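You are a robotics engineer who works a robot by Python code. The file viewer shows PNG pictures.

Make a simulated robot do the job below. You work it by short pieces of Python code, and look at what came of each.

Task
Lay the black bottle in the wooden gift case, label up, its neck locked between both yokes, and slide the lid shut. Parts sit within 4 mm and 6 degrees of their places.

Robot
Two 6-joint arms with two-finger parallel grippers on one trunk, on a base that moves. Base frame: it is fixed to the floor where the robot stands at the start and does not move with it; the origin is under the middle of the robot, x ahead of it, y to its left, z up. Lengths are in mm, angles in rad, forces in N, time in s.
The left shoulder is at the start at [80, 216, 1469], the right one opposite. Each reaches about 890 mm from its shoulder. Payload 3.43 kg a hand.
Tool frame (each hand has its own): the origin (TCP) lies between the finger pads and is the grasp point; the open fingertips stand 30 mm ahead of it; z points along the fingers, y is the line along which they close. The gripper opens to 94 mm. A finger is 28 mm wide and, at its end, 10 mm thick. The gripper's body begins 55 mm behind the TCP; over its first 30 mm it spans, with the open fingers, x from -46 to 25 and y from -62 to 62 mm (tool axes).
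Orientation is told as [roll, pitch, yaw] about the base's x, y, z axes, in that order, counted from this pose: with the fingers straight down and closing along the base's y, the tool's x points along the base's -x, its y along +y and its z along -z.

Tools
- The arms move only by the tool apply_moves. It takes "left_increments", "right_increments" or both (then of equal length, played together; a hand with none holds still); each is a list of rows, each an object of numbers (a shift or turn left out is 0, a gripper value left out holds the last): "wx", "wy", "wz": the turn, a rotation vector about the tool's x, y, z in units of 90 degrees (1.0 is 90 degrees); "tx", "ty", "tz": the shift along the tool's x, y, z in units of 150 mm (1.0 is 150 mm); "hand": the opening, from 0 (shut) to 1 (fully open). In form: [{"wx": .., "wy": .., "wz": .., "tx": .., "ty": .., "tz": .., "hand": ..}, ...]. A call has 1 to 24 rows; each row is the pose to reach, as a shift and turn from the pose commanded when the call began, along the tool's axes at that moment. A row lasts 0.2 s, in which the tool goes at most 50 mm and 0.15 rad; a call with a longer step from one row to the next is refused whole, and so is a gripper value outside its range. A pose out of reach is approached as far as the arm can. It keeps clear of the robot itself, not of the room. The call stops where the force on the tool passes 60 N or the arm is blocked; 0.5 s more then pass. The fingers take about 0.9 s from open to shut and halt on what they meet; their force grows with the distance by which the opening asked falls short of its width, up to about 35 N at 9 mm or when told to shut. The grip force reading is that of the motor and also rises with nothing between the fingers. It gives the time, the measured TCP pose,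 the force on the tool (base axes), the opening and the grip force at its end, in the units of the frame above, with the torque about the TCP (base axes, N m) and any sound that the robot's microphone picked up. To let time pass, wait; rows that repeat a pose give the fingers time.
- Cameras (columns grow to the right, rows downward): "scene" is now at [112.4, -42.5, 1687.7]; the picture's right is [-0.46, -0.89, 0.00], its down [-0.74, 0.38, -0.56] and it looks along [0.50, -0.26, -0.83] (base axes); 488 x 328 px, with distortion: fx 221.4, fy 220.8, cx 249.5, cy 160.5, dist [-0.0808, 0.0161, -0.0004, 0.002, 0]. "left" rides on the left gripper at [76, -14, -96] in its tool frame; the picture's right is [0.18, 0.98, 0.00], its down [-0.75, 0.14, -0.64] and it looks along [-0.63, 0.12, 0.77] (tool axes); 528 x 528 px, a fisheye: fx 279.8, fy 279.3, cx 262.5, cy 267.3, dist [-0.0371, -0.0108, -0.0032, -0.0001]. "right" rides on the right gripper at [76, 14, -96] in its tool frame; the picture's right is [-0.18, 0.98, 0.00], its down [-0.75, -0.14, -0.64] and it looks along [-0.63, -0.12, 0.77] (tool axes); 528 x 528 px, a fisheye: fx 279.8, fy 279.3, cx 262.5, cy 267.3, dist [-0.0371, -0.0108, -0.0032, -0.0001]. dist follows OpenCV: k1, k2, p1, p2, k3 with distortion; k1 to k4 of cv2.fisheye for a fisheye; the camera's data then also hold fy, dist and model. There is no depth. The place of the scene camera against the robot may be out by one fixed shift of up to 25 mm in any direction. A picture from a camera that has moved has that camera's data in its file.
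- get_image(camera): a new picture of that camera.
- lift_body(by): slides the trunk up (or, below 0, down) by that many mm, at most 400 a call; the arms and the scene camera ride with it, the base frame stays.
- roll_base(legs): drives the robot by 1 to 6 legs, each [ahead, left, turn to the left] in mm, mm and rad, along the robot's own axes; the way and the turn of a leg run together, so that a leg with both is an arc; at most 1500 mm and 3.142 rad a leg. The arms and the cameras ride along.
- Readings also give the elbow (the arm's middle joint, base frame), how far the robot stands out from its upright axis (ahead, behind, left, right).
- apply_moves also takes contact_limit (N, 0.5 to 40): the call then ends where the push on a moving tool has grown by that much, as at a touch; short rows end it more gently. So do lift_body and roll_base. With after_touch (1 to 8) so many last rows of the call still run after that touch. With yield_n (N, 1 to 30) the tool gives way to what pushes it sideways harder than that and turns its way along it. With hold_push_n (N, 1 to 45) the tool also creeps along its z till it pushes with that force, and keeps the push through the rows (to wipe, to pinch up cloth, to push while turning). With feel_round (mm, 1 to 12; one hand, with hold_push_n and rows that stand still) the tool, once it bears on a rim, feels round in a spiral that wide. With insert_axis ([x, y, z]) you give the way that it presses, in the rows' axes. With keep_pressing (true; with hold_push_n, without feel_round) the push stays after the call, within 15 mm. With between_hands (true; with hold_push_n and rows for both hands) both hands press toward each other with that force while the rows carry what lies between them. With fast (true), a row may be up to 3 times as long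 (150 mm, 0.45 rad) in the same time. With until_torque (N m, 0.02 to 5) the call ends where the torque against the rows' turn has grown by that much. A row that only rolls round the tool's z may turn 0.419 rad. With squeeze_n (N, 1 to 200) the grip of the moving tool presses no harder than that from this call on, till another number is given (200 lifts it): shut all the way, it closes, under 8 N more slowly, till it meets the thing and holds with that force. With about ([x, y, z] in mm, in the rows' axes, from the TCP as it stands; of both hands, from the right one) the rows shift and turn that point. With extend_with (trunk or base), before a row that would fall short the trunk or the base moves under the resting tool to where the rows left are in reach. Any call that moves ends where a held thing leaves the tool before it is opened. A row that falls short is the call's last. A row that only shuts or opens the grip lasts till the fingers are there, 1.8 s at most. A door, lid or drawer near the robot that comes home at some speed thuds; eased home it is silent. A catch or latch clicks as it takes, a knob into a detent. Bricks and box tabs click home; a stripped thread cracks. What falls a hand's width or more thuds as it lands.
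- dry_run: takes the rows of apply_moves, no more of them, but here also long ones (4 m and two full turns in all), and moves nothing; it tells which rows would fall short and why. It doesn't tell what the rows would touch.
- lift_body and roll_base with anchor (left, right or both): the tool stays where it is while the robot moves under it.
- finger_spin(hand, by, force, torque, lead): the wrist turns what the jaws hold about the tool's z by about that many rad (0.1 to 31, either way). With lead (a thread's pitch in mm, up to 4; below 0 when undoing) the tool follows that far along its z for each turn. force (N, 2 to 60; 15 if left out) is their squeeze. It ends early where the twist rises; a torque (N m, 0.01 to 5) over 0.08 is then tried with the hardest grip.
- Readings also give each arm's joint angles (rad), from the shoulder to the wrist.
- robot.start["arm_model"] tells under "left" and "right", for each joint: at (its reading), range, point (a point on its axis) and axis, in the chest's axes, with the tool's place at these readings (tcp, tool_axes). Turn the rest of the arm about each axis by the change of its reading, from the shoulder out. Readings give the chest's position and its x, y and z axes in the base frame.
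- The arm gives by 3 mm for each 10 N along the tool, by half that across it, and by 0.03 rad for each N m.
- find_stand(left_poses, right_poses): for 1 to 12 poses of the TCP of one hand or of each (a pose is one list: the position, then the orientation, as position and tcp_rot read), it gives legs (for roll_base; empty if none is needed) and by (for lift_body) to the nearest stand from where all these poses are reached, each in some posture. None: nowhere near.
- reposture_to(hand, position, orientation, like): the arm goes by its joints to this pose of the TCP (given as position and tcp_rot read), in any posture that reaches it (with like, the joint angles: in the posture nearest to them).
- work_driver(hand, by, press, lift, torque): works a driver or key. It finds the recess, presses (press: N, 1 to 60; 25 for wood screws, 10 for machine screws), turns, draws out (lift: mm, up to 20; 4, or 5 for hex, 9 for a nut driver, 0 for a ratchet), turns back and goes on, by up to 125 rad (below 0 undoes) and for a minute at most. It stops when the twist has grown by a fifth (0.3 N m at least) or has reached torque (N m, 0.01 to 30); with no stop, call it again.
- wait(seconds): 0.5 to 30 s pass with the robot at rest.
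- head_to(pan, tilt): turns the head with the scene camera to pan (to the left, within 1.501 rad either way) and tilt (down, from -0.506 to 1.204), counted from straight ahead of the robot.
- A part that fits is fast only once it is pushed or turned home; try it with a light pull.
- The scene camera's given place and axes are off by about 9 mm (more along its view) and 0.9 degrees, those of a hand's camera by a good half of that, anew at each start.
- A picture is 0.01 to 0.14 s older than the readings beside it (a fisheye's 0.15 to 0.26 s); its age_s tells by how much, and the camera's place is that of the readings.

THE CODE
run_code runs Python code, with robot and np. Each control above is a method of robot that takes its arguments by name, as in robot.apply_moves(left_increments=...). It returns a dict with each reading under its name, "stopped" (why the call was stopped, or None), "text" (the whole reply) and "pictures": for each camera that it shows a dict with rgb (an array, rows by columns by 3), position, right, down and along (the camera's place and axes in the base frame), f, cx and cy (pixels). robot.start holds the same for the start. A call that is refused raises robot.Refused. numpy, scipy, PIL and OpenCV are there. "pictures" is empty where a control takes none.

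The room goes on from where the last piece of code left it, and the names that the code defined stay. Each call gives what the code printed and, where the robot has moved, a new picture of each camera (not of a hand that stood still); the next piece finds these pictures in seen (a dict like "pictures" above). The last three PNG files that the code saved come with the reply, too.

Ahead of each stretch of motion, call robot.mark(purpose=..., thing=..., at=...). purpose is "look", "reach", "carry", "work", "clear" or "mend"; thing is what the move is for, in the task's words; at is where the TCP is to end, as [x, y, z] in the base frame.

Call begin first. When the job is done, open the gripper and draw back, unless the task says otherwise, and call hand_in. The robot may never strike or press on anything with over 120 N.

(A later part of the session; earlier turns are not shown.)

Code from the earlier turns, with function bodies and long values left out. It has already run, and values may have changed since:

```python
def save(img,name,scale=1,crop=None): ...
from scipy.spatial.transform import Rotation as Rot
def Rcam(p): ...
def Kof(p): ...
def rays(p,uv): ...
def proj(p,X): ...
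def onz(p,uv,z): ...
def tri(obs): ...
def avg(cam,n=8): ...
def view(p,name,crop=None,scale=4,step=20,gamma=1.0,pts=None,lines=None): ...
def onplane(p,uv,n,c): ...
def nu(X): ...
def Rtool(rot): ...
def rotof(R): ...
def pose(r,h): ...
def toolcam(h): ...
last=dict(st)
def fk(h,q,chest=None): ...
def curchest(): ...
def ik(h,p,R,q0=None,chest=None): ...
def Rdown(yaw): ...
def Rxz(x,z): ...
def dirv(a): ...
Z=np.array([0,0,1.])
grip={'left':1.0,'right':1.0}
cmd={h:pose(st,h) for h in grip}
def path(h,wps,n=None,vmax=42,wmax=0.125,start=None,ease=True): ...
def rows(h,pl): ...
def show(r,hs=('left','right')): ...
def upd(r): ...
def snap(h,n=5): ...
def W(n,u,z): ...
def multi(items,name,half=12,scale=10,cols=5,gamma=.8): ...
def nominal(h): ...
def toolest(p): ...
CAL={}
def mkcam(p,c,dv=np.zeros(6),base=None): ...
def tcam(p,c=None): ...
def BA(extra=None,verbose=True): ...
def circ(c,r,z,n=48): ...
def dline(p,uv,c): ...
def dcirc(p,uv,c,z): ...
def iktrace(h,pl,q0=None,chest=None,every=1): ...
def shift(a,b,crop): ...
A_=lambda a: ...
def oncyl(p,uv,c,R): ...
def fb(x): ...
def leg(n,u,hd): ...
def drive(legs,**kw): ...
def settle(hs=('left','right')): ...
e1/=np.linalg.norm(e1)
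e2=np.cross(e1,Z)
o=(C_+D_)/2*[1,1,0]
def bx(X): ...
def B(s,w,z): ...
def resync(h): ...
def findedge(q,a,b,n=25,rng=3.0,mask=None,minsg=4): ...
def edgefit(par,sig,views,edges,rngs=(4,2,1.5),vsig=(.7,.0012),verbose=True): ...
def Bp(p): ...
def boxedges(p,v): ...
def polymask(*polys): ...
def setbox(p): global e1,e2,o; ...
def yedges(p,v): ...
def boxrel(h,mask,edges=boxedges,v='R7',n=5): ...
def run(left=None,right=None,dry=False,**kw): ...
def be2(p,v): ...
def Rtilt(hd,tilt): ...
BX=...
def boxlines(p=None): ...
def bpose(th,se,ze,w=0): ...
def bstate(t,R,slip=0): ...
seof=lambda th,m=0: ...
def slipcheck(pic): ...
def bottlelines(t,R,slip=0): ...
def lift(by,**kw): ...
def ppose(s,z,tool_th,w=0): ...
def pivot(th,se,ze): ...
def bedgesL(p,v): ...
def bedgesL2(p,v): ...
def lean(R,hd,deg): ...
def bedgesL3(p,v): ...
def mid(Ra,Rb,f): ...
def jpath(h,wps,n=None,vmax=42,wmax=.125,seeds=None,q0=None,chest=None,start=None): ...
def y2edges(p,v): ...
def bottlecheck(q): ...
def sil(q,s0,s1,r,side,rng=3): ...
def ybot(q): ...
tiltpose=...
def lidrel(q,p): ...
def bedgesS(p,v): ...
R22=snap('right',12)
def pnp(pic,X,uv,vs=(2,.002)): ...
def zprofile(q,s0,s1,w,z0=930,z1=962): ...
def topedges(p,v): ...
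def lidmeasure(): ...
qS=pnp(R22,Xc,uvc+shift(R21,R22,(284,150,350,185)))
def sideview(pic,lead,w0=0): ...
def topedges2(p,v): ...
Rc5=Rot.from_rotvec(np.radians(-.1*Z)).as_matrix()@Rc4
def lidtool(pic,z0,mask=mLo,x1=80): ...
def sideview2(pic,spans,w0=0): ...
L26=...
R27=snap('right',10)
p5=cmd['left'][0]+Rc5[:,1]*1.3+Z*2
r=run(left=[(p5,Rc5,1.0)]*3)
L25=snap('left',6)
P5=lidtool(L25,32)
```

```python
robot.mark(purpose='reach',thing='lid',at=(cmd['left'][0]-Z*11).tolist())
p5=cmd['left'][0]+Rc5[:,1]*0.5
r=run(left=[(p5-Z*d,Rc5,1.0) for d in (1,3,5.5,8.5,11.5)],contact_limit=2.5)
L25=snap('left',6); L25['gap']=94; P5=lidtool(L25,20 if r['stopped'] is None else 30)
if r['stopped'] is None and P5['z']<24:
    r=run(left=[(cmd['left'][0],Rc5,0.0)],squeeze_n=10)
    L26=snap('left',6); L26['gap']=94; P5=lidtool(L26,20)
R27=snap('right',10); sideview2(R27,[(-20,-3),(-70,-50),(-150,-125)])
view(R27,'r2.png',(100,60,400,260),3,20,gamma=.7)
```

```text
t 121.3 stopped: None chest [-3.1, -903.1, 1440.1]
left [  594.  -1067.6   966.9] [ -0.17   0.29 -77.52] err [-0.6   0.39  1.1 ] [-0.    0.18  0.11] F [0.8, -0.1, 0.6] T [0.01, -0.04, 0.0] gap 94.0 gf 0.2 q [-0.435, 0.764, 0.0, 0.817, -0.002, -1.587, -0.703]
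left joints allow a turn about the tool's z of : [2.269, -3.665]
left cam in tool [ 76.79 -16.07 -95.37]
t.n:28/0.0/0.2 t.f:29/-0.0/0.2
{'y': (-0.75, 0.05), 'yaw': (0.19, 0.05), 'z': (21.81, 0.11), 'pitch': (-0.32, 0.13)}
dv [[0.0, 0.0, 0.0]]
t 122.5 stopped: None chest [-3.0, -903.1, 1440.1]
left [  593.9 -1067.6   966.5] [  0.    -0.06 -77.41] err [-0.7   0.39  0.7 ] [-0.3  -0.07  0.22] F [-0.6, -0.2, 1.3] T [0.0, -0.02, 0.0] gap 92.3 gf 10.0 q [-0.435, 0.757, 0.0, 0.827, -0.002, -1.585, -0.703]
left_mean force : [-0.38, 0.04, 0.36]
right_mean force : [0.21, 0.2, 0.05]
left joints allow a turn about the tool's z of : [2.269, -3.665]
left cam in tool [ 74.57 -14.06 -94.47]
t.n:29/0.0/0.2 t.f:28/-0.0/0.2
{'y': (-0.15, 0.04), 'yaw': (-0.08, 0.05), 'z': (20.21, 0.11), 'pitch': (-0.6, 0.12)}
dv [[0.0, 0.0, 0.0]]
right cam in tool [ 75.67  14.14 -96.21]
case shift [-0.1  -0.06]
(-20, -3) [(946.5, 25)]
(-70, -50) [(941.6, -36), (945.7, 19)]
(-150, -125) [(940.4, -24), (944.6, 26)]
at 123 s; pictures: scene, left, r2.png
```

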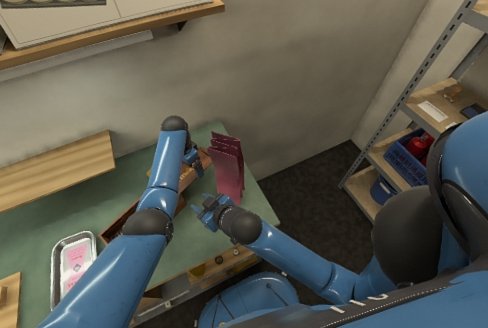

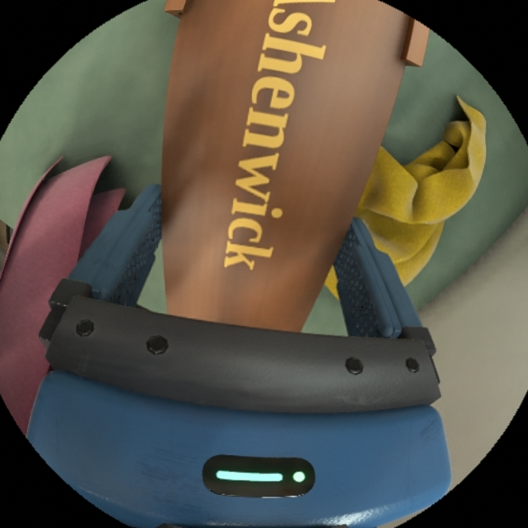

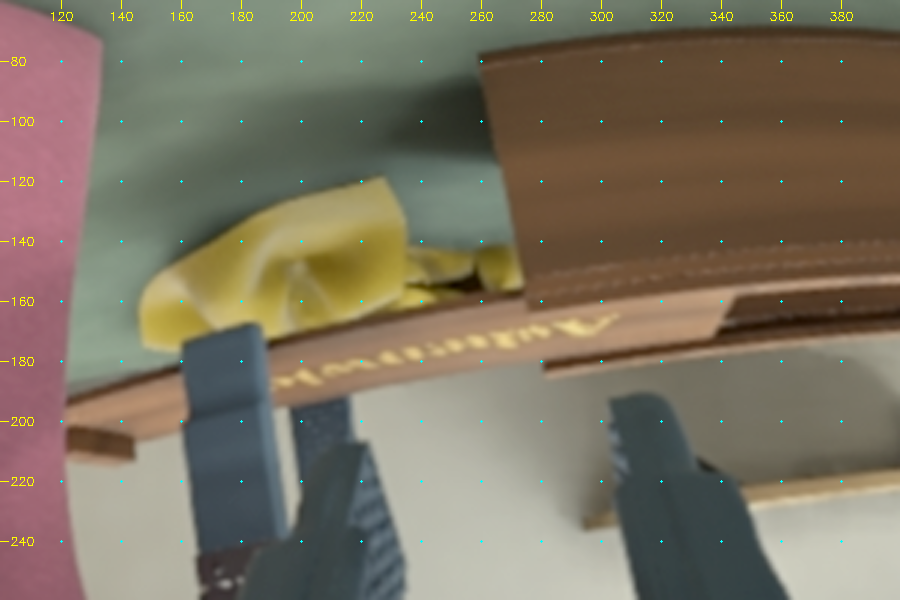

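```python
p6=cmd['left'][0]; Rc6=Rot.from_rotvec(np.radians(-.75*e2)).as_matrix()@Rc5
robot.mark(purpose='work',thing='lid',at=(p6+e1*82).tolist())
ds=[1,4]+list(np.arange(9,80,5))+[82]
r=run(left=[(p6+e1*d+Z*1.6*min(1,(i+1)/2)-e2*.3*min(1,d/20),mid(Rc5,Rc6,min(1,(i+1)/2)),0.0) for i,d in enumerate(ds)],contact_limit=5)
L27=snap('left',6); L27['gap']=92
R28=snap('right',10); qs=sideview2(R28,[(-70,-50),(-95,-80)]); print(bx(pose(last,'left')[0]))
view(R28,'r2.png',(100,60,500,260),2.5,20,gamma=.7)
```

```text
t 127.1 stopped: None chest [-2.6, -902.9, 1440.1]
left [ 577.  -990.3  967.5] [  0.    -0.74 -77.41] err [ 0.12 -2.37  0.1 ] [-0.24 -0.05  0.22] F [-0.3, 0.3, -2.0] T [-0.12, -0.05, 0.0] gap 92.3 gf 10.3 q [-0.335, 0.529, 0.0, 1.241, 0.01, -1.761, -0.801]
left joints allow a turn about the tool's z of : [2.094, -3.665]
left cam in tool [ 77.32 -16.88 -96.91]
right cam in tool [ 75.59  14.14 -96.27]
case shift [0.11 0.01]
(-70, -50) [(942.9, -33), (947.1, 28)]
(-95, -80) [(943.0, -46), (947.1, 27)]
[[-21.34   2.62 967.5 ]]
at 127 s; pictures: scene, left, r2.png
```

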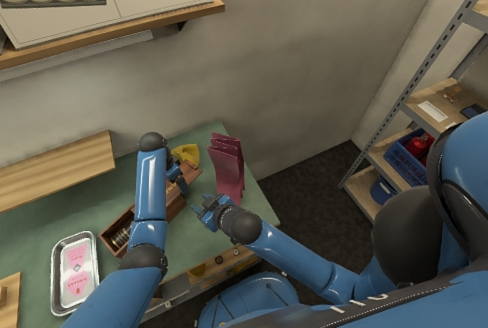

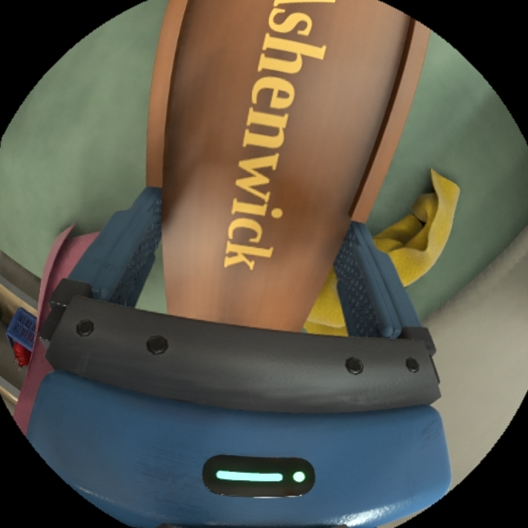

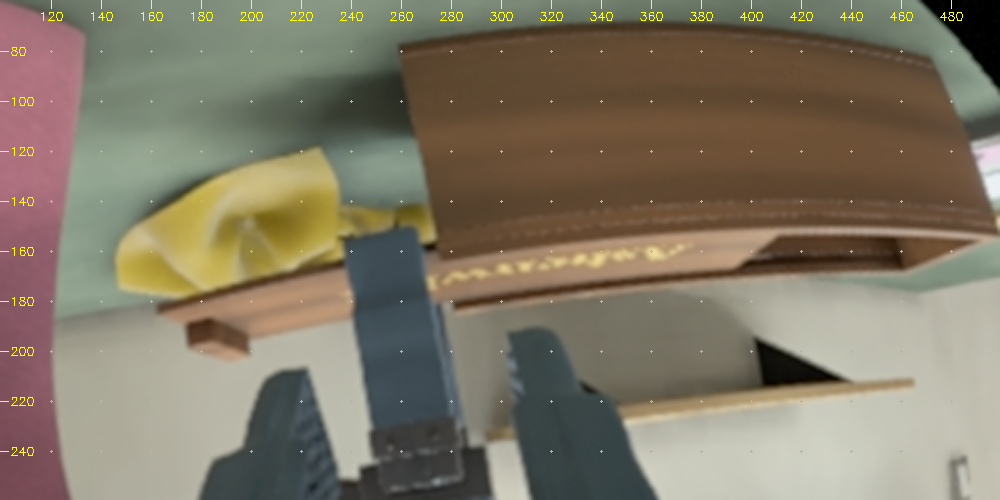

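```python
print('rear corner',bx(onplane(qs,[(162.5,184.5)],e2,o@e2-46.2)),'ridge',bx(onplane(qs,[(174,189),(175,198),(186,196)],e2,o@e2-24)))
resync('left'); p7,Rc7=cmd['left']
pa,Ra=tiltpose(-131,15,953,10)
grip['left']=1.0
pl=[(p7,Rc7,1.0)]+path('left',[(p7+Z*20,Rc7,94),(tiltpose(-65,7,969,5))+(60,),(tiltpose(-124,14,968,9))+(22,),(pa,Ra,20)],vmax=20); pl+=[pl[-1]]
print([bx(a[0]+a[1]@[14,-15,30])[0].round(0).tolist() for a in pl]); r=run(left=pl,dry=True)
```

```text
rear corner [[-117.15  -46.2   946.12]] ridge [[-114.07  -24.    948.07]
 [-114.17  -24.    958.45]
 [-101.    -24.    959.33]]
left cam in tool [ 77.32 -16.88 -96.91]
[[-7.0, -14.0, 938.0], [-7.0, -14.0, 946.0], [-7.0, -14.0, 958.0], [-22.0, -12.0, 965.0], [-46.0, -9.0, 968.0], [-67.0, -6.0, 968.0], [-90.0, -3.0, 967.0], [-107.0, -1.0, 966.0], [-115.0, -0.0, 959.0], [-117.0, 0.0, 951.0], [-117.0, 0.0, 951.0]]
every row is in reach
at 127 s; pictures: scene
```

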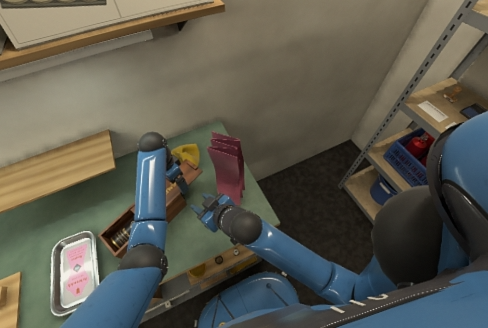

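```python
pa,Ra=tiltpose(-134,15,952.5,10)
pl=[(p7,Rc7,1.0)]+path('left',[(p7+Z*20,Rc7,94),(tiltpose(-65,7,970,5))+(60,),(tiltpose(-131,14.5,969,9.5))+(20,),(pa,Ra,20)],vmax=20); pl+=[pl[-1]]
print([bx(a[0]+a[1]@[14,-15,30])[0].round(0).tolist() for a in pl])
robot.mark(purpose='reach',thing='lid',at=pa.tolist())
r=run(left=pl)
R29=snap('right',8); qs=sideview2(R29,[(-70,-50)]); t,R=pose(last,'left'); print(bx(t+R@[14,-15,30]))
view(qs,'r2.png',(110,150,230,240),8,10,gamma=.7,pts=[t+R@[14,-20,30],t+R@[-14,-20,30]])
```

```text
[[-7.0, -14.0, 938.0], [-7.0, -14.0, 945.0], [-7.0, -14.0, 957.0], [-18.0, -12.0, 964.0], [-40.0, -9.0, 968.0], [-60.0, -7.0, 969.0], [-83.0, -4.0, 968.0], [-103.0, -2.0, 968.0], [-116.0, -1.0, 967.0], [-120.0, -0.0, 958.0], [-120.0, 0.0, 950.0], [-120.0, 0.0, 950.0]]
t 130.0 stopped: None chest [-3.7, -904.3, 1441.0]
left [  611.5 -1093.5   982.9] [ -0.17  -9.74 -77.98] err [-0.43 -0.84  0.86] [ 0.22  0.22 -0.28] F [-2.9, -1.6, -0.4] T [-0.09, 0.07, 0.07] gap 65.3 gf 1.6 q [-0.41, 0.771, 0.0, 0.845, 0.115, -1.492, -0.737]
left joints allow a turn about the tool's z of : [2.269, -3.665]
right cam in tool [ 75.64  14.16 -96.35]
case shift [-1.16  0.3 ]
(-70, -50) [(944.5, -18), (949.8, 14)]
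[[-120.72   -0.65  951.01]]
at 133 s; pictures: scene, left, r2.png
```

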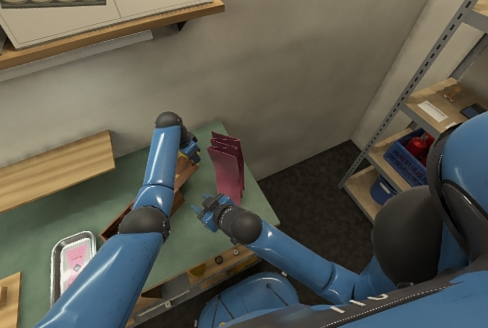

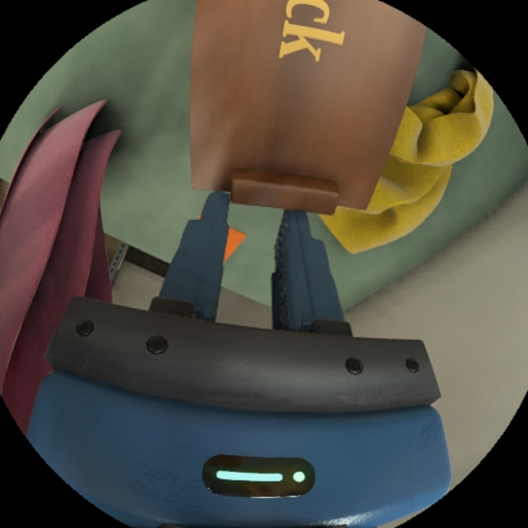

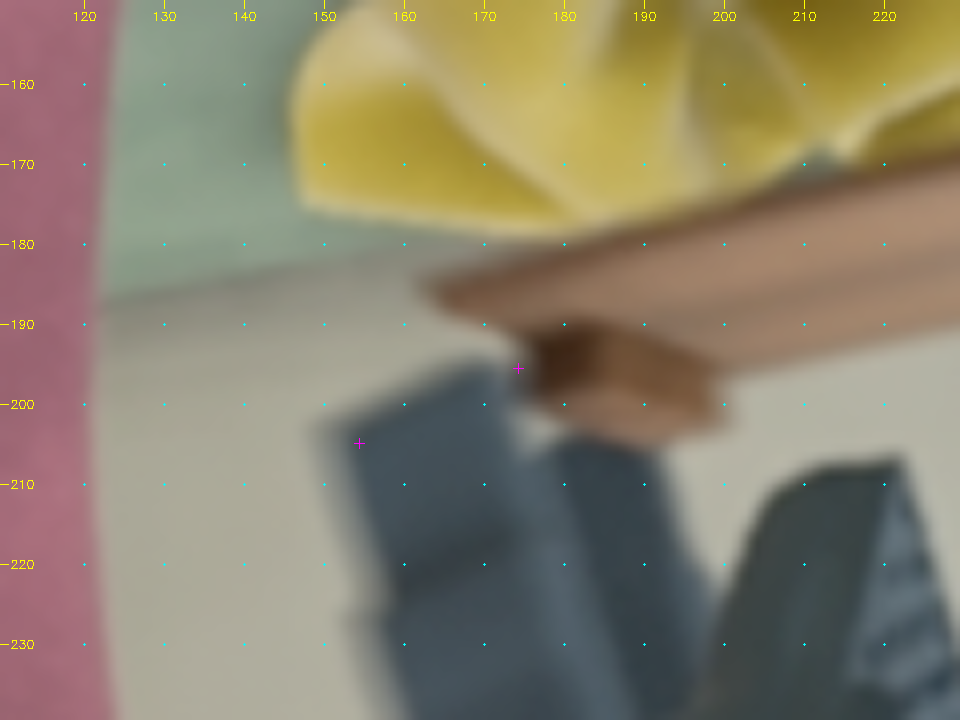

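```python
print(r['text'])
r=settle(); print(r['text'][-400:])
R30=snap('right',8); L28=snap('left',6); L28['gap']=last['left_finger_gap']; S3=snap('scene',6)
qs=sideview2(R30,[(-70,-50),(-100,-80)])
view(qs,'r2.png',(100,50,520,260),2.5,20,gamma=.7,lines=boxlines()+[[B(-117,-46.2,946.6),B(0,-46.2,946.6)],[B(0,-50.9,850),B(278,-50.9,850)]])
view(mkcam(L28,CAL['left']),'l1.png',(0,0,528,330),2,20,gamma=.7,lines=[[B(0,-46.2,946.6),B(-117,-46.2,946.6),B(-117,46.2,946.6),B(0,46.2,946.6)]])
view(mkcam(S3,CAL['scene']),'s1.png',(80,110,260,280),5,20,gamma=.7,lines=boxlines())
```

```text
t: 130.0
left_position: [611.5, -1093.5, 982.9]
left_tcp_rot: [-0.003, -0.17, -1.361]
left_force: [-2.9, -1.6, -0.4]
left_torque: [-0.09, 0.07, 0.07]
left_finger_gap: 65.3
left_grip_force: 1.6
left_joint angles: [-0.41, 0.771, 0.0, 0.845, 0.115, -1.492, -0.737]
left_elbow: [347.6, -875.5, 1206.3]
right_position: [396.7, -1015.5, 1030.2]
right_tcp_rot: [0.004, -0.961, 0.204]
right_force: [0.6, -0.4, 0.0]
right_torque: [0.01, 0.01, -0.01]
right_finger_gap: 38.9
right_grip_force: 0.1
right_joint angles: [-0.59, -0.367, 0.0, 2.236, -0.173, -0.92, 0.202]
right_elbow: [-61.2, -1166.1, 1089.6]
left joints allow a turn about the tool's z of: [2.269, -3.665]
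trunk travel left (down, up): [-773.0, 67.0]
robot x, y, heading: [-3.6, -901.3, -0.217]
stands out: [692.0, 338.0, 359.0, 352.0]
chest position: [-3.7, -904.3, 1441.0]
chest axes: [[0.977, -0.2131, 0.0001], [0.2131, 0.977, 0.0002], [-0.0001, -0.0002, 1.0]]
head pan, tilt: [-0.476, 0.976]
t 133.4 stopped: None chest [-3.7, -904.5, 1441.0]
left [  611.6 -1093.4   982.5] [ -0.29  -9.68 -77.98] err [-0.33 -0.74  0.46] [ 0.25  0.34 -0.3 ] F [-2.0, -1.9, 0.4] T [0.0, 0.06, 0.03] gap 21.0 gf 1.1 q [-0.41, 0.771, 0.0, 0.843, 0.117, -1.491, -0.737]
right [  397.3 -1016.3  1029.6] [  0.23 -55.18  11.75] err [-2.33 -4.97 -0.32] [ 0.35 -0.19  0.3 ] F [-0.2, 0.5, -0.8] T [0.01, -0.06, 0.0] gap 38.9 gf 0.0 q [-0.59, -0.367, 0.0, 2.236, -0.173, -0.92, 0.202]
left_mean force : [-1.56, -1.58, 0.39]
right_mean force : [-0.02, 0.24, -0.36]
.0
right_joint angles: [-0.59, -0.367, 0.0, 2.236, -0.173, -0.92, 0.202]
right_elbow: [-61.2, -1166.1, 1089.6]
trunk travel left (down, up): [-773.0, 67.0]
robot x, y, heading: [-3.6, -901.3, -0.217]
stands out: [693.0, 338.0, 359.0, 352.0]
chest position: [-3.7, -904.5, 1441.0]
chest axes: [[0.977, -0.2131, 0.0001], [0.2131, 0.977, 0.0004], [-0.0002, -0.0004, 1.0]]
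head pan, tilt: [-0.476, 0.976]
right cam in tool [ 76.7   14.25 -97.24]
left cam in tool [ 76.3  -13.96 -95.63]
case shift [-1.44  0.57]
(-70, -50) [(948.8, -21)]
(-100, -80) [(946.2, -12), (949.5, -29)]
at 133 s; pictures: scene, r2.png, l1.png, s1.png
```

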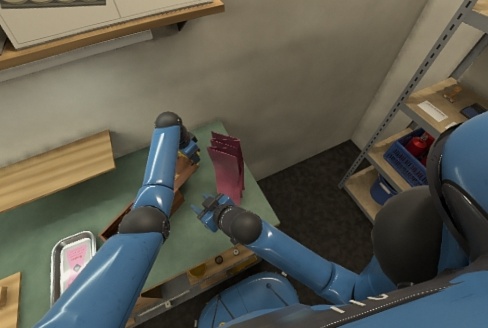

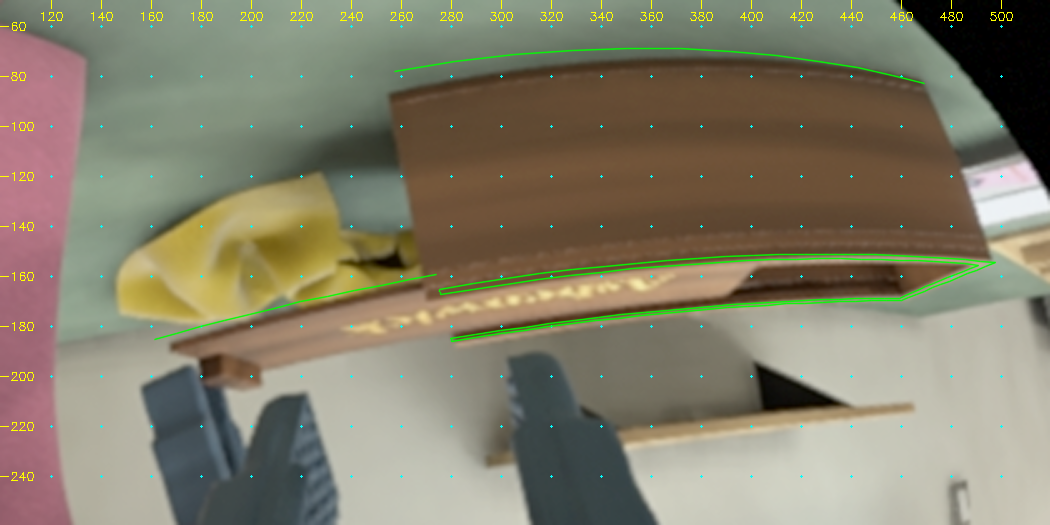

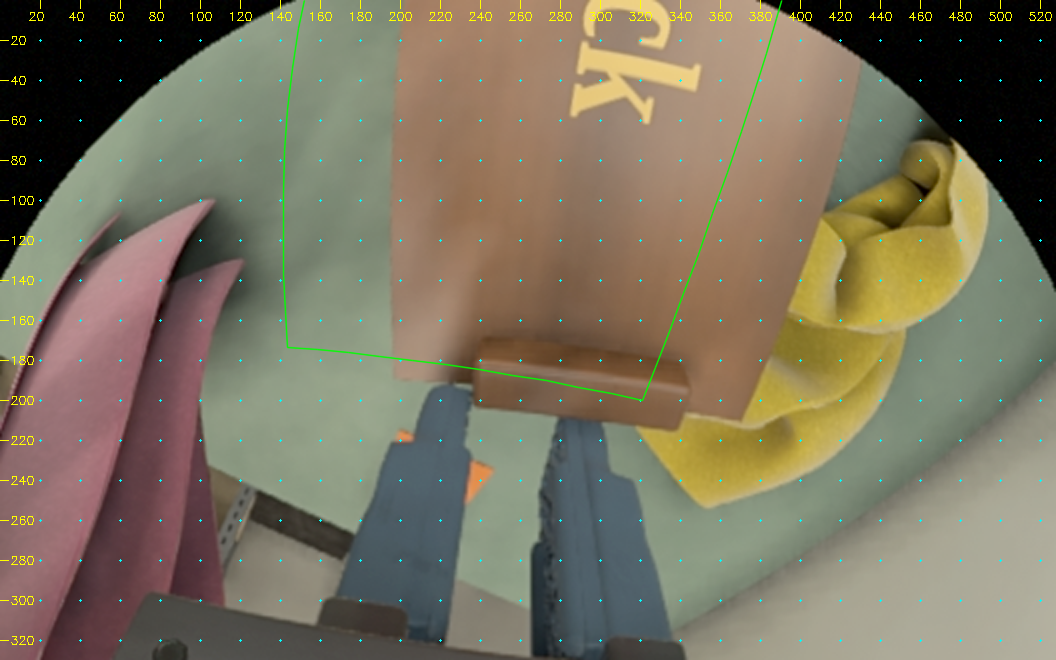

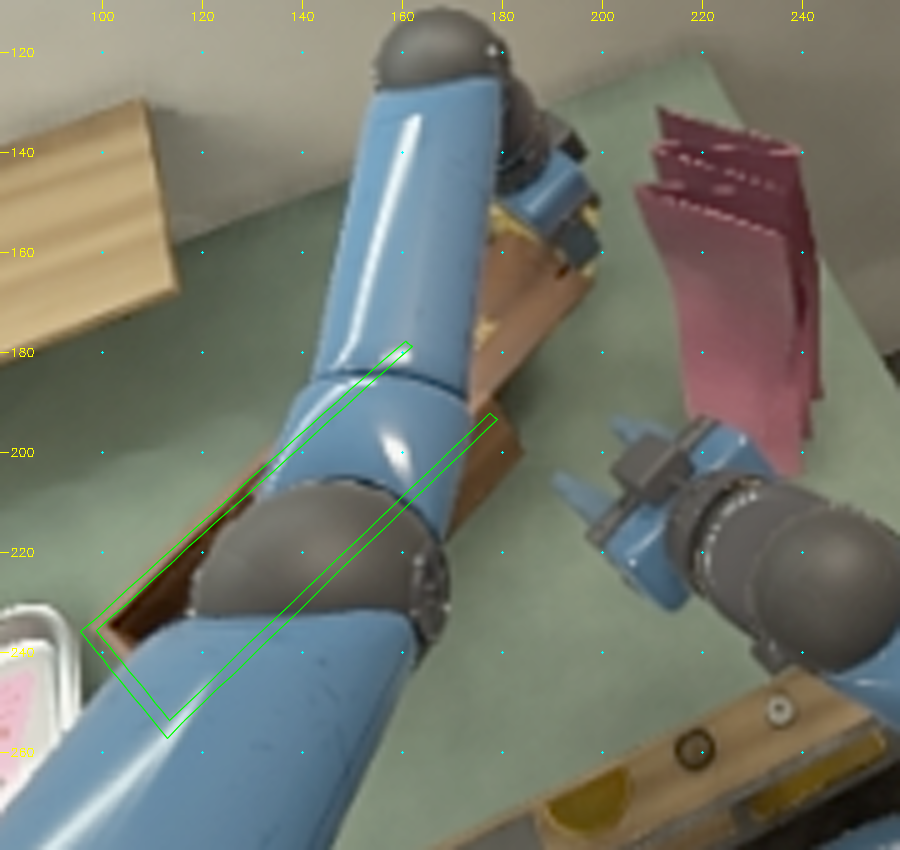

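```python
print('cloth shift',shift(R28,R30,(145,112,235,160)),'bag',shift(R28,R30,(40,50,140,120)))
ql=mkcam(L28,CAL['left'])
cN,cF=onz(ql,[(196.5,189),(370.5,210.5)],946.5); eN=onz(ql,[(201,20)],946.5)[0]; eF=onz(ql,[(429,37)],946.5)[0]
print(bx([cN,cF,eN,eF]),'ridge top rear',bx(onz(ql,[(237,203),(339,215)],958.7)))
q0=dict(qS); q0['rgb']=R30['rgb']; sh=shift(R22,R30,(40,50,140,120)); q0['cx']+=sh[0]; q0['cy']+=sh[1]
print('case bottom corners',bx(onz(q0,[(255.3,86.5),(469.5,83.5)],850)))
def le(p,v):
    Bq=Bp(p); return {'n':(Bq(p['s']+3,-46.2,946.5),Bq(-15,-46.2,946.5)),'f':(Bq(p['s']+3,46.2,946.5),Bq(-15,46.2,946.5)),'e1':(Bq(p['s'],-44,946.5),Bq(p['s'],-38,946.5)),'e2':(Bq(p['s'],44,946.5),Bq(p['s'],34,946.5))}
B2=dict(BX,s=-117); B2['ox'],B2['oy']=B(-3,19,0)[:2]; B2['yaw']=BX['yaw']+4
B2,cvn=edgefit(B2,dict(ox=10,oy=10,yaw=3),{'L':(L28,None)},le,rngs=(8,4,1.5),vsig=(.3,.0005))
print(bx([B2['ox'],B2['oy'],0]))
view(q0,'r2.png',(100,50,520,260),2.5,20,gamma=.7,lines=boxlines(B2)+[[Bp(B2)(0,-50.9,850),Bp(B2)(278,-50.9,850)]])
```

```text
cloth shift [-0.21  0.33] bag [ 0.2  -0.12]
[[-123.62  -17.12  946.5 ]
 [-116.37   75.33  946.5 ]
 [ -37.04  -23.    946.5 ]
 [ -14.2    67.46  946.5 ]] ridge top rear [[-119.61    4.86  958.7 ]
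 [-115.42   53.75  958.7 ]]
case bottom corners [[ -6.89 -32.18 850.  ]
 [277.94 -44.99 850.  ]]
L.n:37/0.1/0.3 L.f:39/0.0/0.2 L.e1:4/-0.1/0.5 L.e2:4/-0.0/0.3
{'ox': (590.2, 0.32), 'oy': (-968.84, 0.34), 'yaw': (16.68, 0.07)}
dv [[-0.0, -0.0, -0.28]]
[[-3.17 20.08  0.  ]]
at 133 s; pictures: r2.png
```

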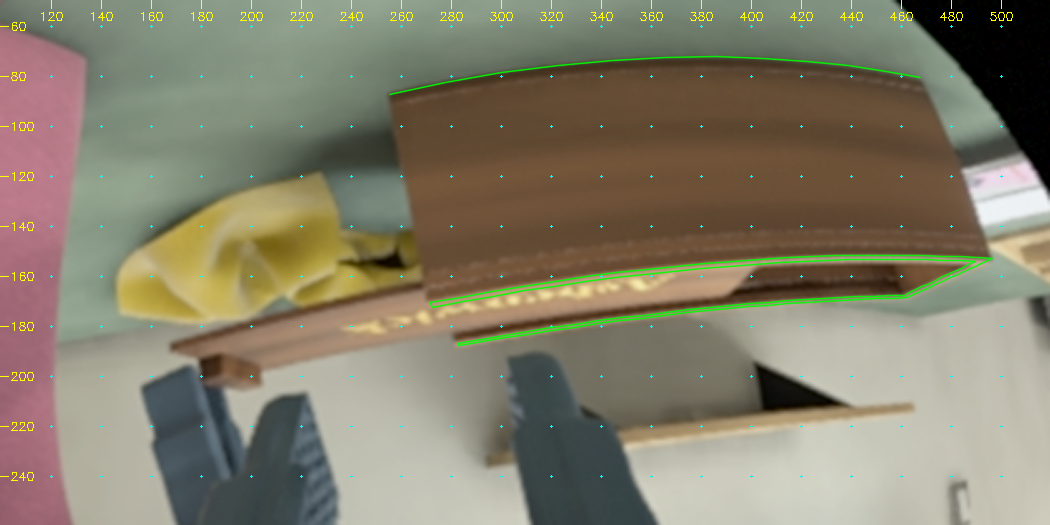

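```python
e1old=e1.copy(); e2old=e2.copy(); BX0=dict(BX); BX=dict(B2); BX['yaw']=16.55; setbox(BX)
resync('left'); p8,Rc8=cmd['left']; grip['left']=21/94
pa,Ra=tiltpose(-138,-4,954,15)
robot.mark(purpose='mend',thing='lid',at=pa.tolist())
pl=path('left',[(p8-e1old*5-e2old*1,mid(Rc8,Ra,.4)),(pa,Ra)],n=5); pl+=[pl[-1]]
print([bx(a[0]+a[1]@[14,-10.5,22])[0].round(1).tolist() for a in [cmd['left']]+pl]); r=run(left=pl,dry=True)
if 'every row is in reach' in r['text']:
    r=run(left=pl,squeeze_n=200)
    L29=snap('left',6); L29['gap']=last['left_finger_gap']; R31=snap('right',6)
    view(mkcam(L29,CAL['left']),'l1.png',(120,60,420,300),3,20,gamma=.7,lines=[[B(0,-46.2,946.6),B(-117,-46.2,946.6),B(-117,46.2,946.6),B(0,46.2,946.6)]])
    view(R31,'r2.png',(110,150,230,240),8,10,gamma=.7)
```

```text
left cam in tool [ 76.3  -13.96 -95.63]
[[-114.5, -24.6, 958.3], [-116.8, -25.3, 958.2], [-120.3, -26.3, 958.0], [-121.9, -23.9, 957.9], [-122.6, -18.0, 958.0], [-122.4, -14.5, 958.1], [-122.4, -14.5, 958.1]]
every row is in reach
t 135.5 stopped: None chest [-3.3, -904.1, 1441.0]
left [  622.8 -1092.9   980.8] [  0.34 -15.3  -73.74] err [-0.66  1.92 -2.18] [-0.19 -0.4  -0.2 ] F [-0.2, 0.3, -0.4] T [0.0, 0.06, 0.0] gap 20.5 gf 0.1 q [-0.386, 0.731, 0.0, 0.902, 0.164, -1.422, -0.695]
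left joints allow a turn about the tool's z of : [2.269, -3.665]
left cam in tool [ 75.73 -14.52 -95.65]
right cam in tool [ 76.75  14.14 -97.07]
at 135 s; pictures: scene, left, l1.png, r2.png
```

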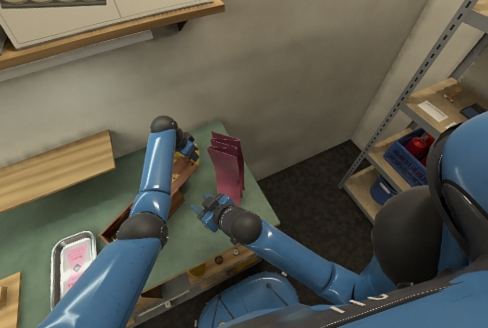

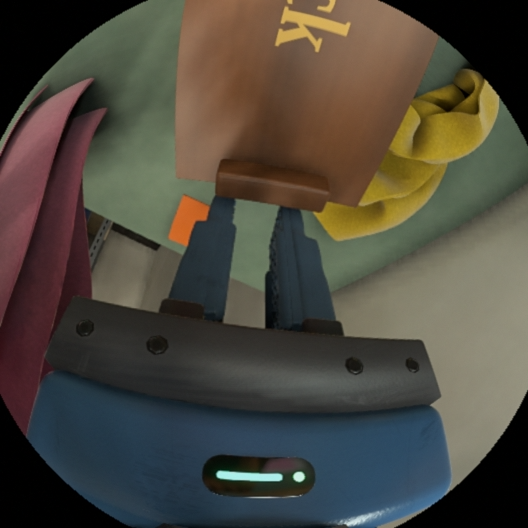

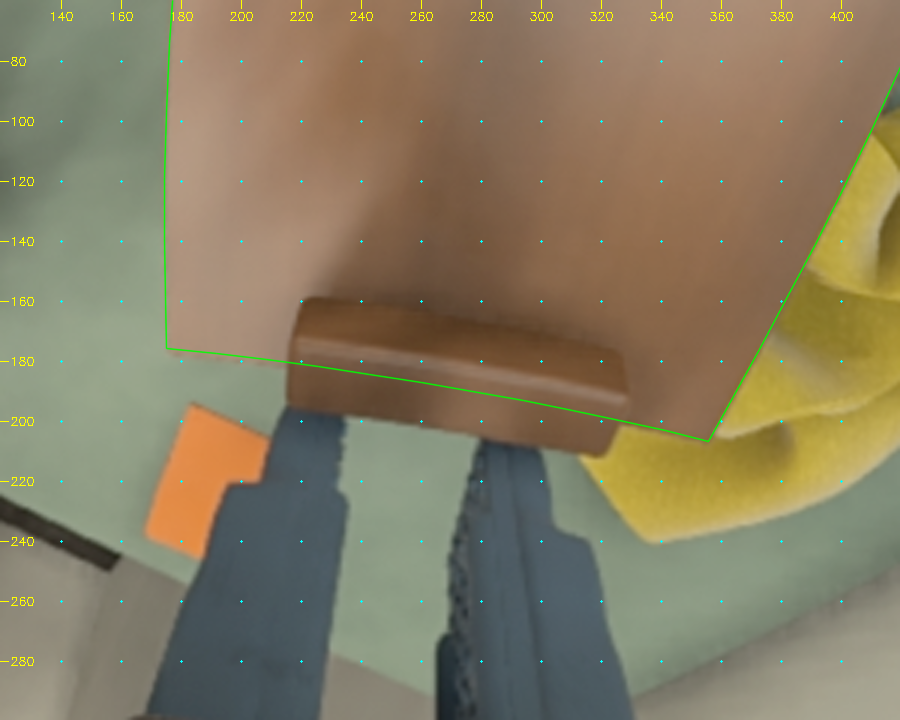

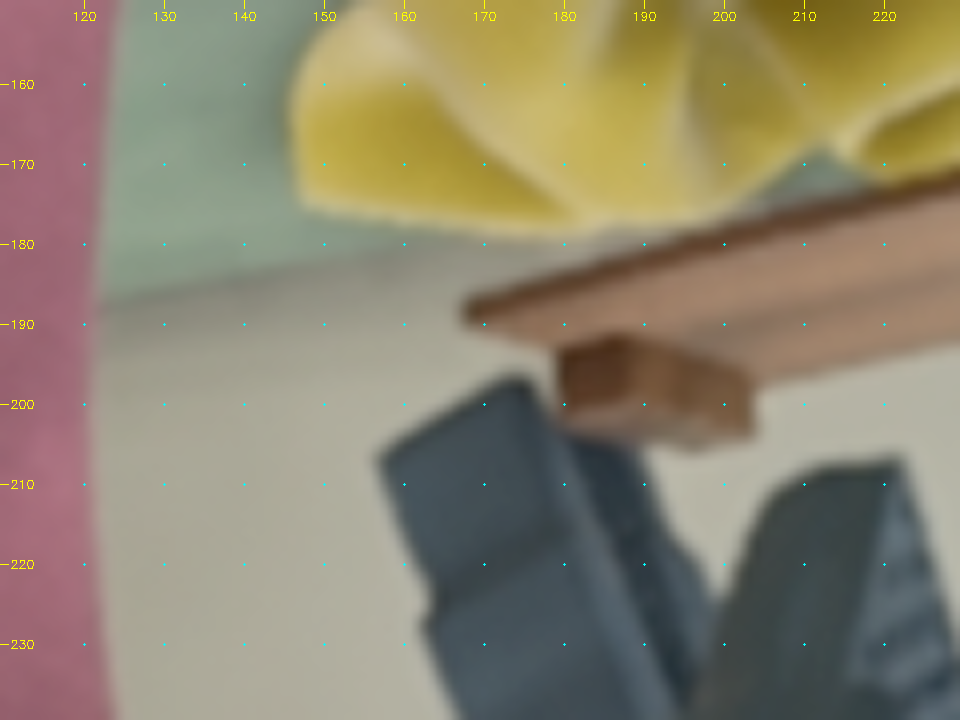

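```python
p9=cmd['left'][0]
robot.mark(purpose='work',thing='lid',at=(p9+e1*124).tolist())
ds=[3,7]+list(range(15,106,10))+[111,115,118,120,121.5,123,124.5,126,127.5]
r=run(left=[(p9+e1*d+e2*2*min(1,d/7),Ra,grip['left']) for d in ds],contact_limit=3)
print(r['text'][-300:])
L30=snap('left',8); L30['gap']=last['left_finger_gap']; R32=snap('right',8); print(bx(cmd['left'][0])-bx(p9),'case shift',shift(R31,R32,(240,65,480,120)))
view(mkcam(L30,CAL['left']),'l1.png',(120,60,420,300),3,20,gamma=.7,lines=boxlines())
view(R32,'r2.png',(230,60,520,230),3.5,20,gamma=.7)
```

```text
t 139.0 stopped: stopped in row 9 (left hand): the force on the tool changed by as much as was asked; the commanded pose now lies on the row's line, as far along as the tool got chest [-2.9, -903.3, 1441.3]
left [  608.9 -1031.1   980.3] [  0.34 -15.3  -73.74] err [ 2.1   0.62 -2.68] [-0.19 -0.4  -0.2 ] F [0.2, 0.1, 0.1] T [0.03, 0.0, 0.0] gap 20.5 gf 0.1 q [-0.305, 0.562, 0.0, 1.199, 0.178, -1.564, -0.749]
left joints allow a turn about the tool's z of : [2.269, -3.665]
stopped in row 9 (left hand) : the force on the tool changed by as much as was asked; the commanded pose now lies on the row's line, as far along as the tool got
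 -903.3, 1441.3]
chest axes: [[0.9771, -0.2129, -0.0003], [0.2129, 0.9771, 0.0002], [0.0003, -0.0002, 1.0]]
head pan, tilt: [-0.476, 0.976]
stopped in row 9 (left hand): the force on the tool changed by as much as was asked; the commanded pose now lies on the row's line, as far along as the tool got
left cam in tool [ 77.06 -15.33 -96.44]
right cam in tool [ 76.82  14.06 -97.17]
[[65.22  2.    0.  ]] case shift [0.62 0.1 ]
at 139 s; pictures: scene, left, l1.png, r2.png
```

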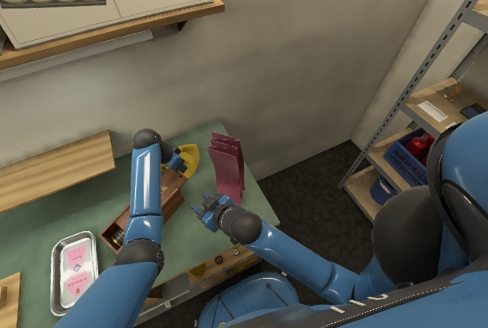

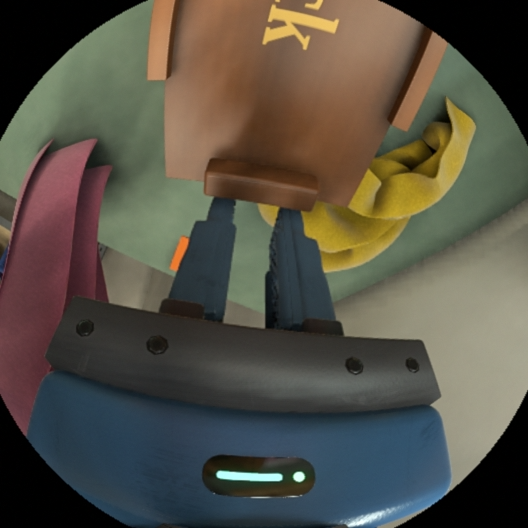

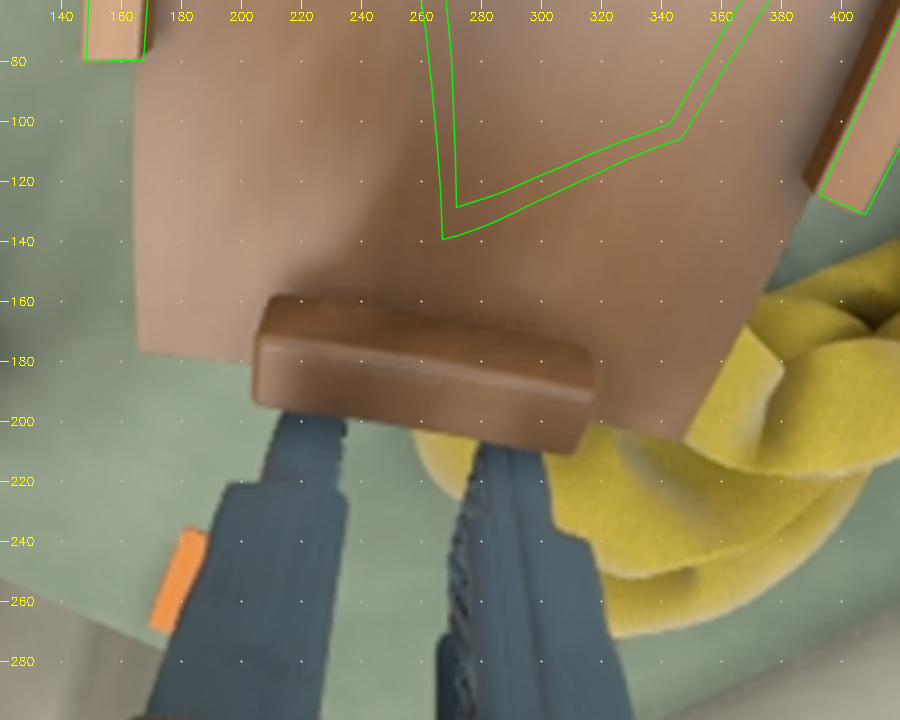

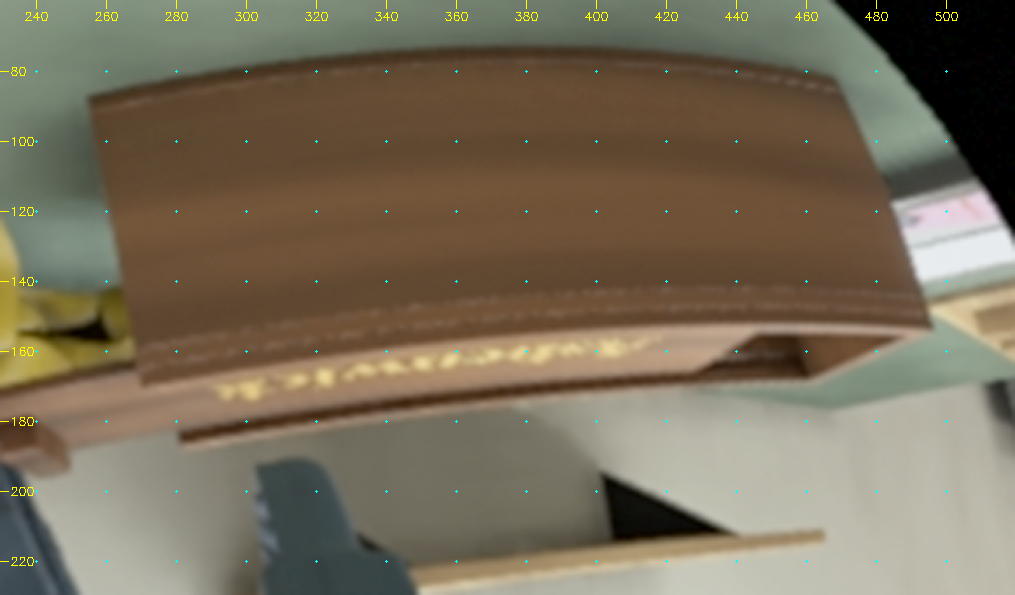

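```python
def lidstate(pic,ridge,corners,ends):
    q=mkcam(pic,CAL['left']); t,R=q['toolc']; X=onz(q,ridge,958.7); print('ridge rear top',bx(X).round(1).tolist(),'in tool',((X-t)@R).round(1).tolist())
    print('lid corners',bx(onz(q,corners,946.6)).round(1).tolist(),'case ends',bx(onz(q,ends,953.8)).round(1).tolist(),'finger corner',bx(t+R@[14,0,30]).round(1))
lidstate(L30,[(204,194.5),(312.5,211)],[(165.5,176.5),(347.5,206.5)],[(146.8,80),(166.5,80),(392,124)])
lidstate(L29,[(215.5,194.5),(322,212)],[(175.5,177),(357,206.5)],[(146.8,80)])
```

```text
ridge rear top [[-52.0, -25.2, 958.7], [-51.3, 24.6, 958.7]] in tool [[17.6, -24.9, 17.5], [18.5, 24.8, 17.6]]
lid corners [[-53.8, -47.2, 946.6], [-54.0, 45.7, 946.6]] case ends [[0.0, -51.5, 953.8], [-0.1, -43.5, 953.8], [0.1, 42.8, 953.8]] finger corner [[-58.8  -0.2 947.7]]
ridge rear top [[-115.4, -23.9, 958.7], [-115.0, 25.3, 958.7]] in tool [[18.3, -19.8, 17.7], [18.8, 29.4, 17.8]]
lid corners [[-117.8, -46.0, 946.6], [-116.8, 46.9, 946.6]] case ends [[-64.0, -55.6, 953.8]] finger corner [[-122.8   -4.1  948.1]]
at 139 s; pictures: none, as the robot has not moved
```

```python
p10=cmd['left'][0]+Z*2
ds=[2,5]+list(range(10,51,5))+[53,55.5,57.5,59,60.5,62]
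r=run(left=[(p10+e1*d,Ra,grip['left']) for d in ds],contact_limit=4)
print(r['text'][-200:])
L31=snap('left',8); L31['gap']=last['left_finger_gap']; R33=snap('right',8); print(bx(cmd['left'][0])-bx(p10),'case shift',shift(R31,R33,(240,65,480,120)))
view(mkcam(L31,CAL['left']),'l1.png',(120,60,420,300),3,20,gamma=.7,lines=[l[:3] for l in boxlines()])
view(R33,'r2.png',(230,60,520,230),3.5,20,gamma=.7)
```

```text
t 142.9 stopped: stopped in row 17 (left hand): the force on the tool changed by as much as was asked; the commanded pose now lies on the row's line, as far along as the tool got chest [-3.0, -903.2, 1441.3]
left [ 592.4 -975.   981.9] [  0.34 -15.3  -73.74] err [ 2.26  0.67 -3.08] [-0.19 -0.4  -0.2 ] F [-0.1, -1.0, 0.1] T [-0.01, 0.0, -0.01] gap 20.5 gf 0.1 q [-0.227, 0.436, 0.0, 1.41, 0.195, -1.662, -0.81]
left joints allow a turn about the tool's z of : [2.094, -3.665]
stopped in row 17 (left hand) : the force on the tool changed by as much as was asked; the commanded pose now lies on the row's line, as far along as the tool got
 1.0]]
head pan, tilt: [-0.476, 0.976]
stopped in row 17 (left hand): the force on the tool changed by as much as was asked; the commanded pose now lies on the row's line, as far along as the tool got
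left cam in tool [ 76.15 -16.56 -95.99]
right cam in tool [ 76.74  14.06 -97.23]
[[58.48  0.    0.  ]] case shift [ 2.19 -0.03]
at 143 s; pictures: scene, left, l1.png, r2.png
```

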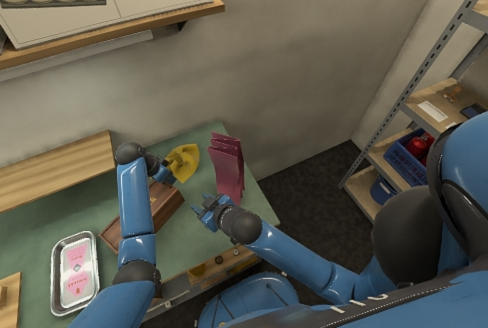

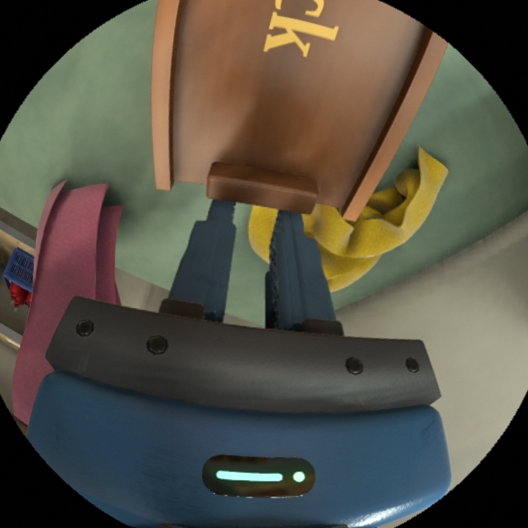

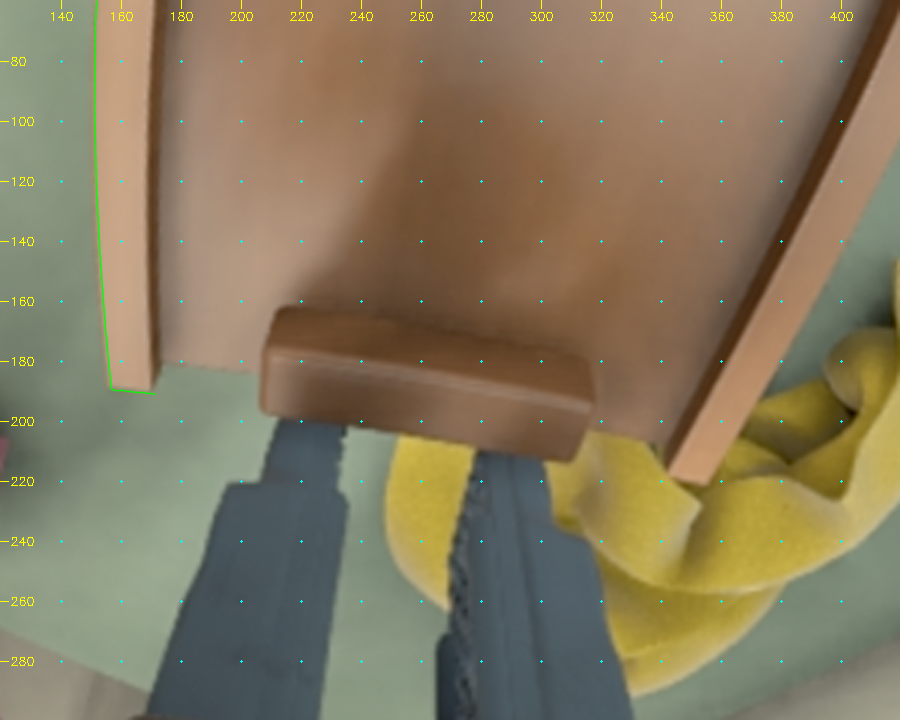

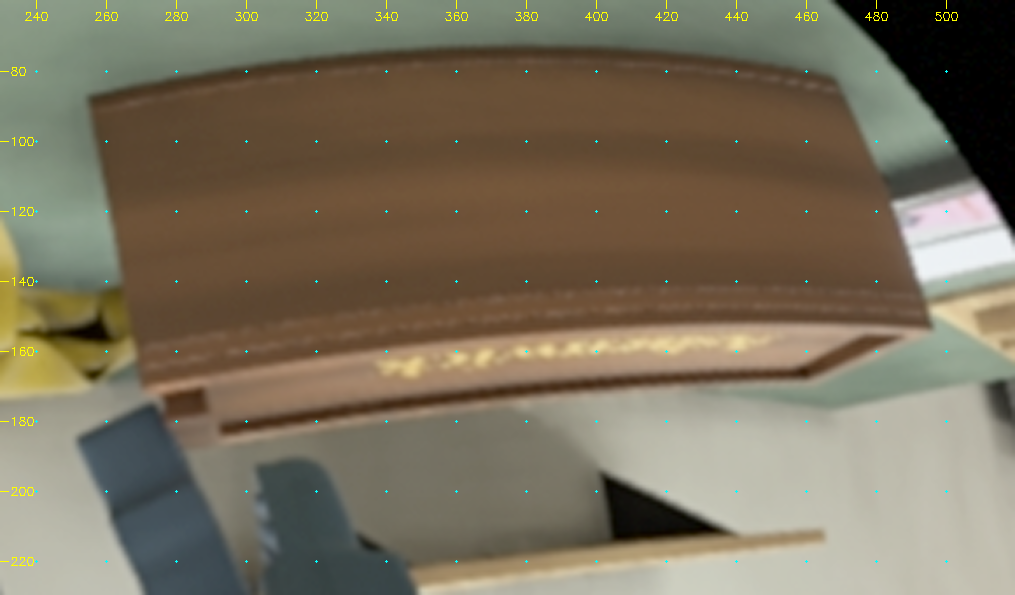

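```python
lidstate(L31,[(206.5,197.5),(312,214)],[(173.5,180.5),(338,207)],[(156,189),(170,189.7),(343,219),(355,221.5)])
resync('left'); p11,Rc11=cmd['left']
pe,Re=B(170,-25,1045),lean(Rxz(e1,-Z),-25,16)
pl=path('left',[(p11-e1*5+Z*16,Rc11,20.5),(p11+e1*15+Z*45,mid(Rc11,Re,.2),40),(pe,Re,94)],vmax=32); pl+=[pl[-1]]
print([bx(a[0]+a[1]@[14,0,30])[0].round(0).tolist() for a in pl]); r=run(left=pl,dry=True)
```

```text
ridge rear top [[3.0, -24.7, 958.7], [3.4, 25.0, 958.7]] in tool [[15.1, -24.0, 19.7], [15.7, 25.8, 19.9]]
lid corners [[0.7, -44.1, 946.6], [0.9, 41.2, 946.6]] case ends [[0.2, -51.2, 953.8], [0.7, -43.8, 953.8], [-0.2, 43.4, 953.8], [-0.1, 50.3, 953.8]] finger corner [[ -0.9  -0.7 949.2]]
left cam in tool [ 76.15 -16.56 -95.99]
[[-5.0, -1.0, 959.0], [1.0, 0.0, 981.0], [23.0, 1.0, 997.0], [46.0, -0.0, 1003.0], [73.0, -3.0, 1007.0], [103.0, -6.0, 1011.0], [137.0, -11.0, 1013.0], [164.0, -16.0, 1013.0], [178.0, -19.0, 1014.0], [178.0, -19.0, 1014.0]]
every row is in reach
at 143 s; pictures: scene
```

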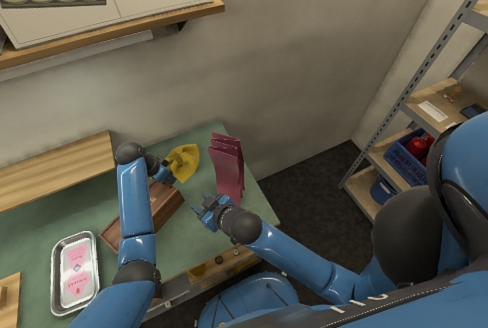

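```python
pe,Re=B(270,-60,1080),lean(Rxz(e1,-Z),-15,26)
pl=path('left',[(p11-e1*5+Z*16,Rc11,20.5),(p11+e1*15+Z*45,mid(Rc11,Re,.15),35),(pe,Re,94)],vmax=36); pl+=[pl[-1]]
print([bx(a[0]+a[1]@[14,0,30])[0].round(0).tolist() for a in pl]); r=run(left=pl,dry=True)
if 'every row is in reach' in r['text']:
    robot.mark(purpose='clear',thing='lid',at=pe.tolist())
    r=run(left=pl)
    L32=snap('left',8); L32['gap']=last['left_finger_gap']; S4=snap('scene',6)
    view(mkcam(L32,CAL['left']),'l1.png',(130,60,400,340),3.5,20,gamma=.7)
    view(S4,'s1.png',(30,110,280,320),4,20,gamma=.7)
```

```text
[[-5.0, -1.0, 960.0], [2.0, 0.0, 983.0], [24.0, 1.0, 1000.0], [48.0, 0.0, 1011.0], [73.0, -2.0, 1020.0], [100.0, -6.0, 1029.0], [129.0, -11.0, 1036.0], [161.0, -18.0, 1041.0], [196.0, -26.0, 1046.0], [233.0, -36.0, 1048.0], [262.0, -44.0, 1050.0], [277.0, -48.0, 1050.0], [277.0, -48.0, 1050.0]]
every row is in reach
t 145.9 stopped: None chest [-3.0, -903.1, 1441.3]
left [ 457.3 -728.8 1083.2] [ 22.8  -13.18 -76.26] err [ 1.52 -1.69  3.2 ] [ 0.13 -0.2  -0.1 ] F [0.3, 0.3, -0.6] T [0.0, -0.03, 0.04] gap 93.8 gf 0.0 q [0.23, -0.124, 0.0, 2.45, 0.126, -1.883, -1.234]
left joints allow a turn about the tool's z of : [1.745, -4.189]
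left cam in tool [ 77.45 -16.14 -96.09]
at 146 s; pictures: scene, left, l1.png, s1.png
```

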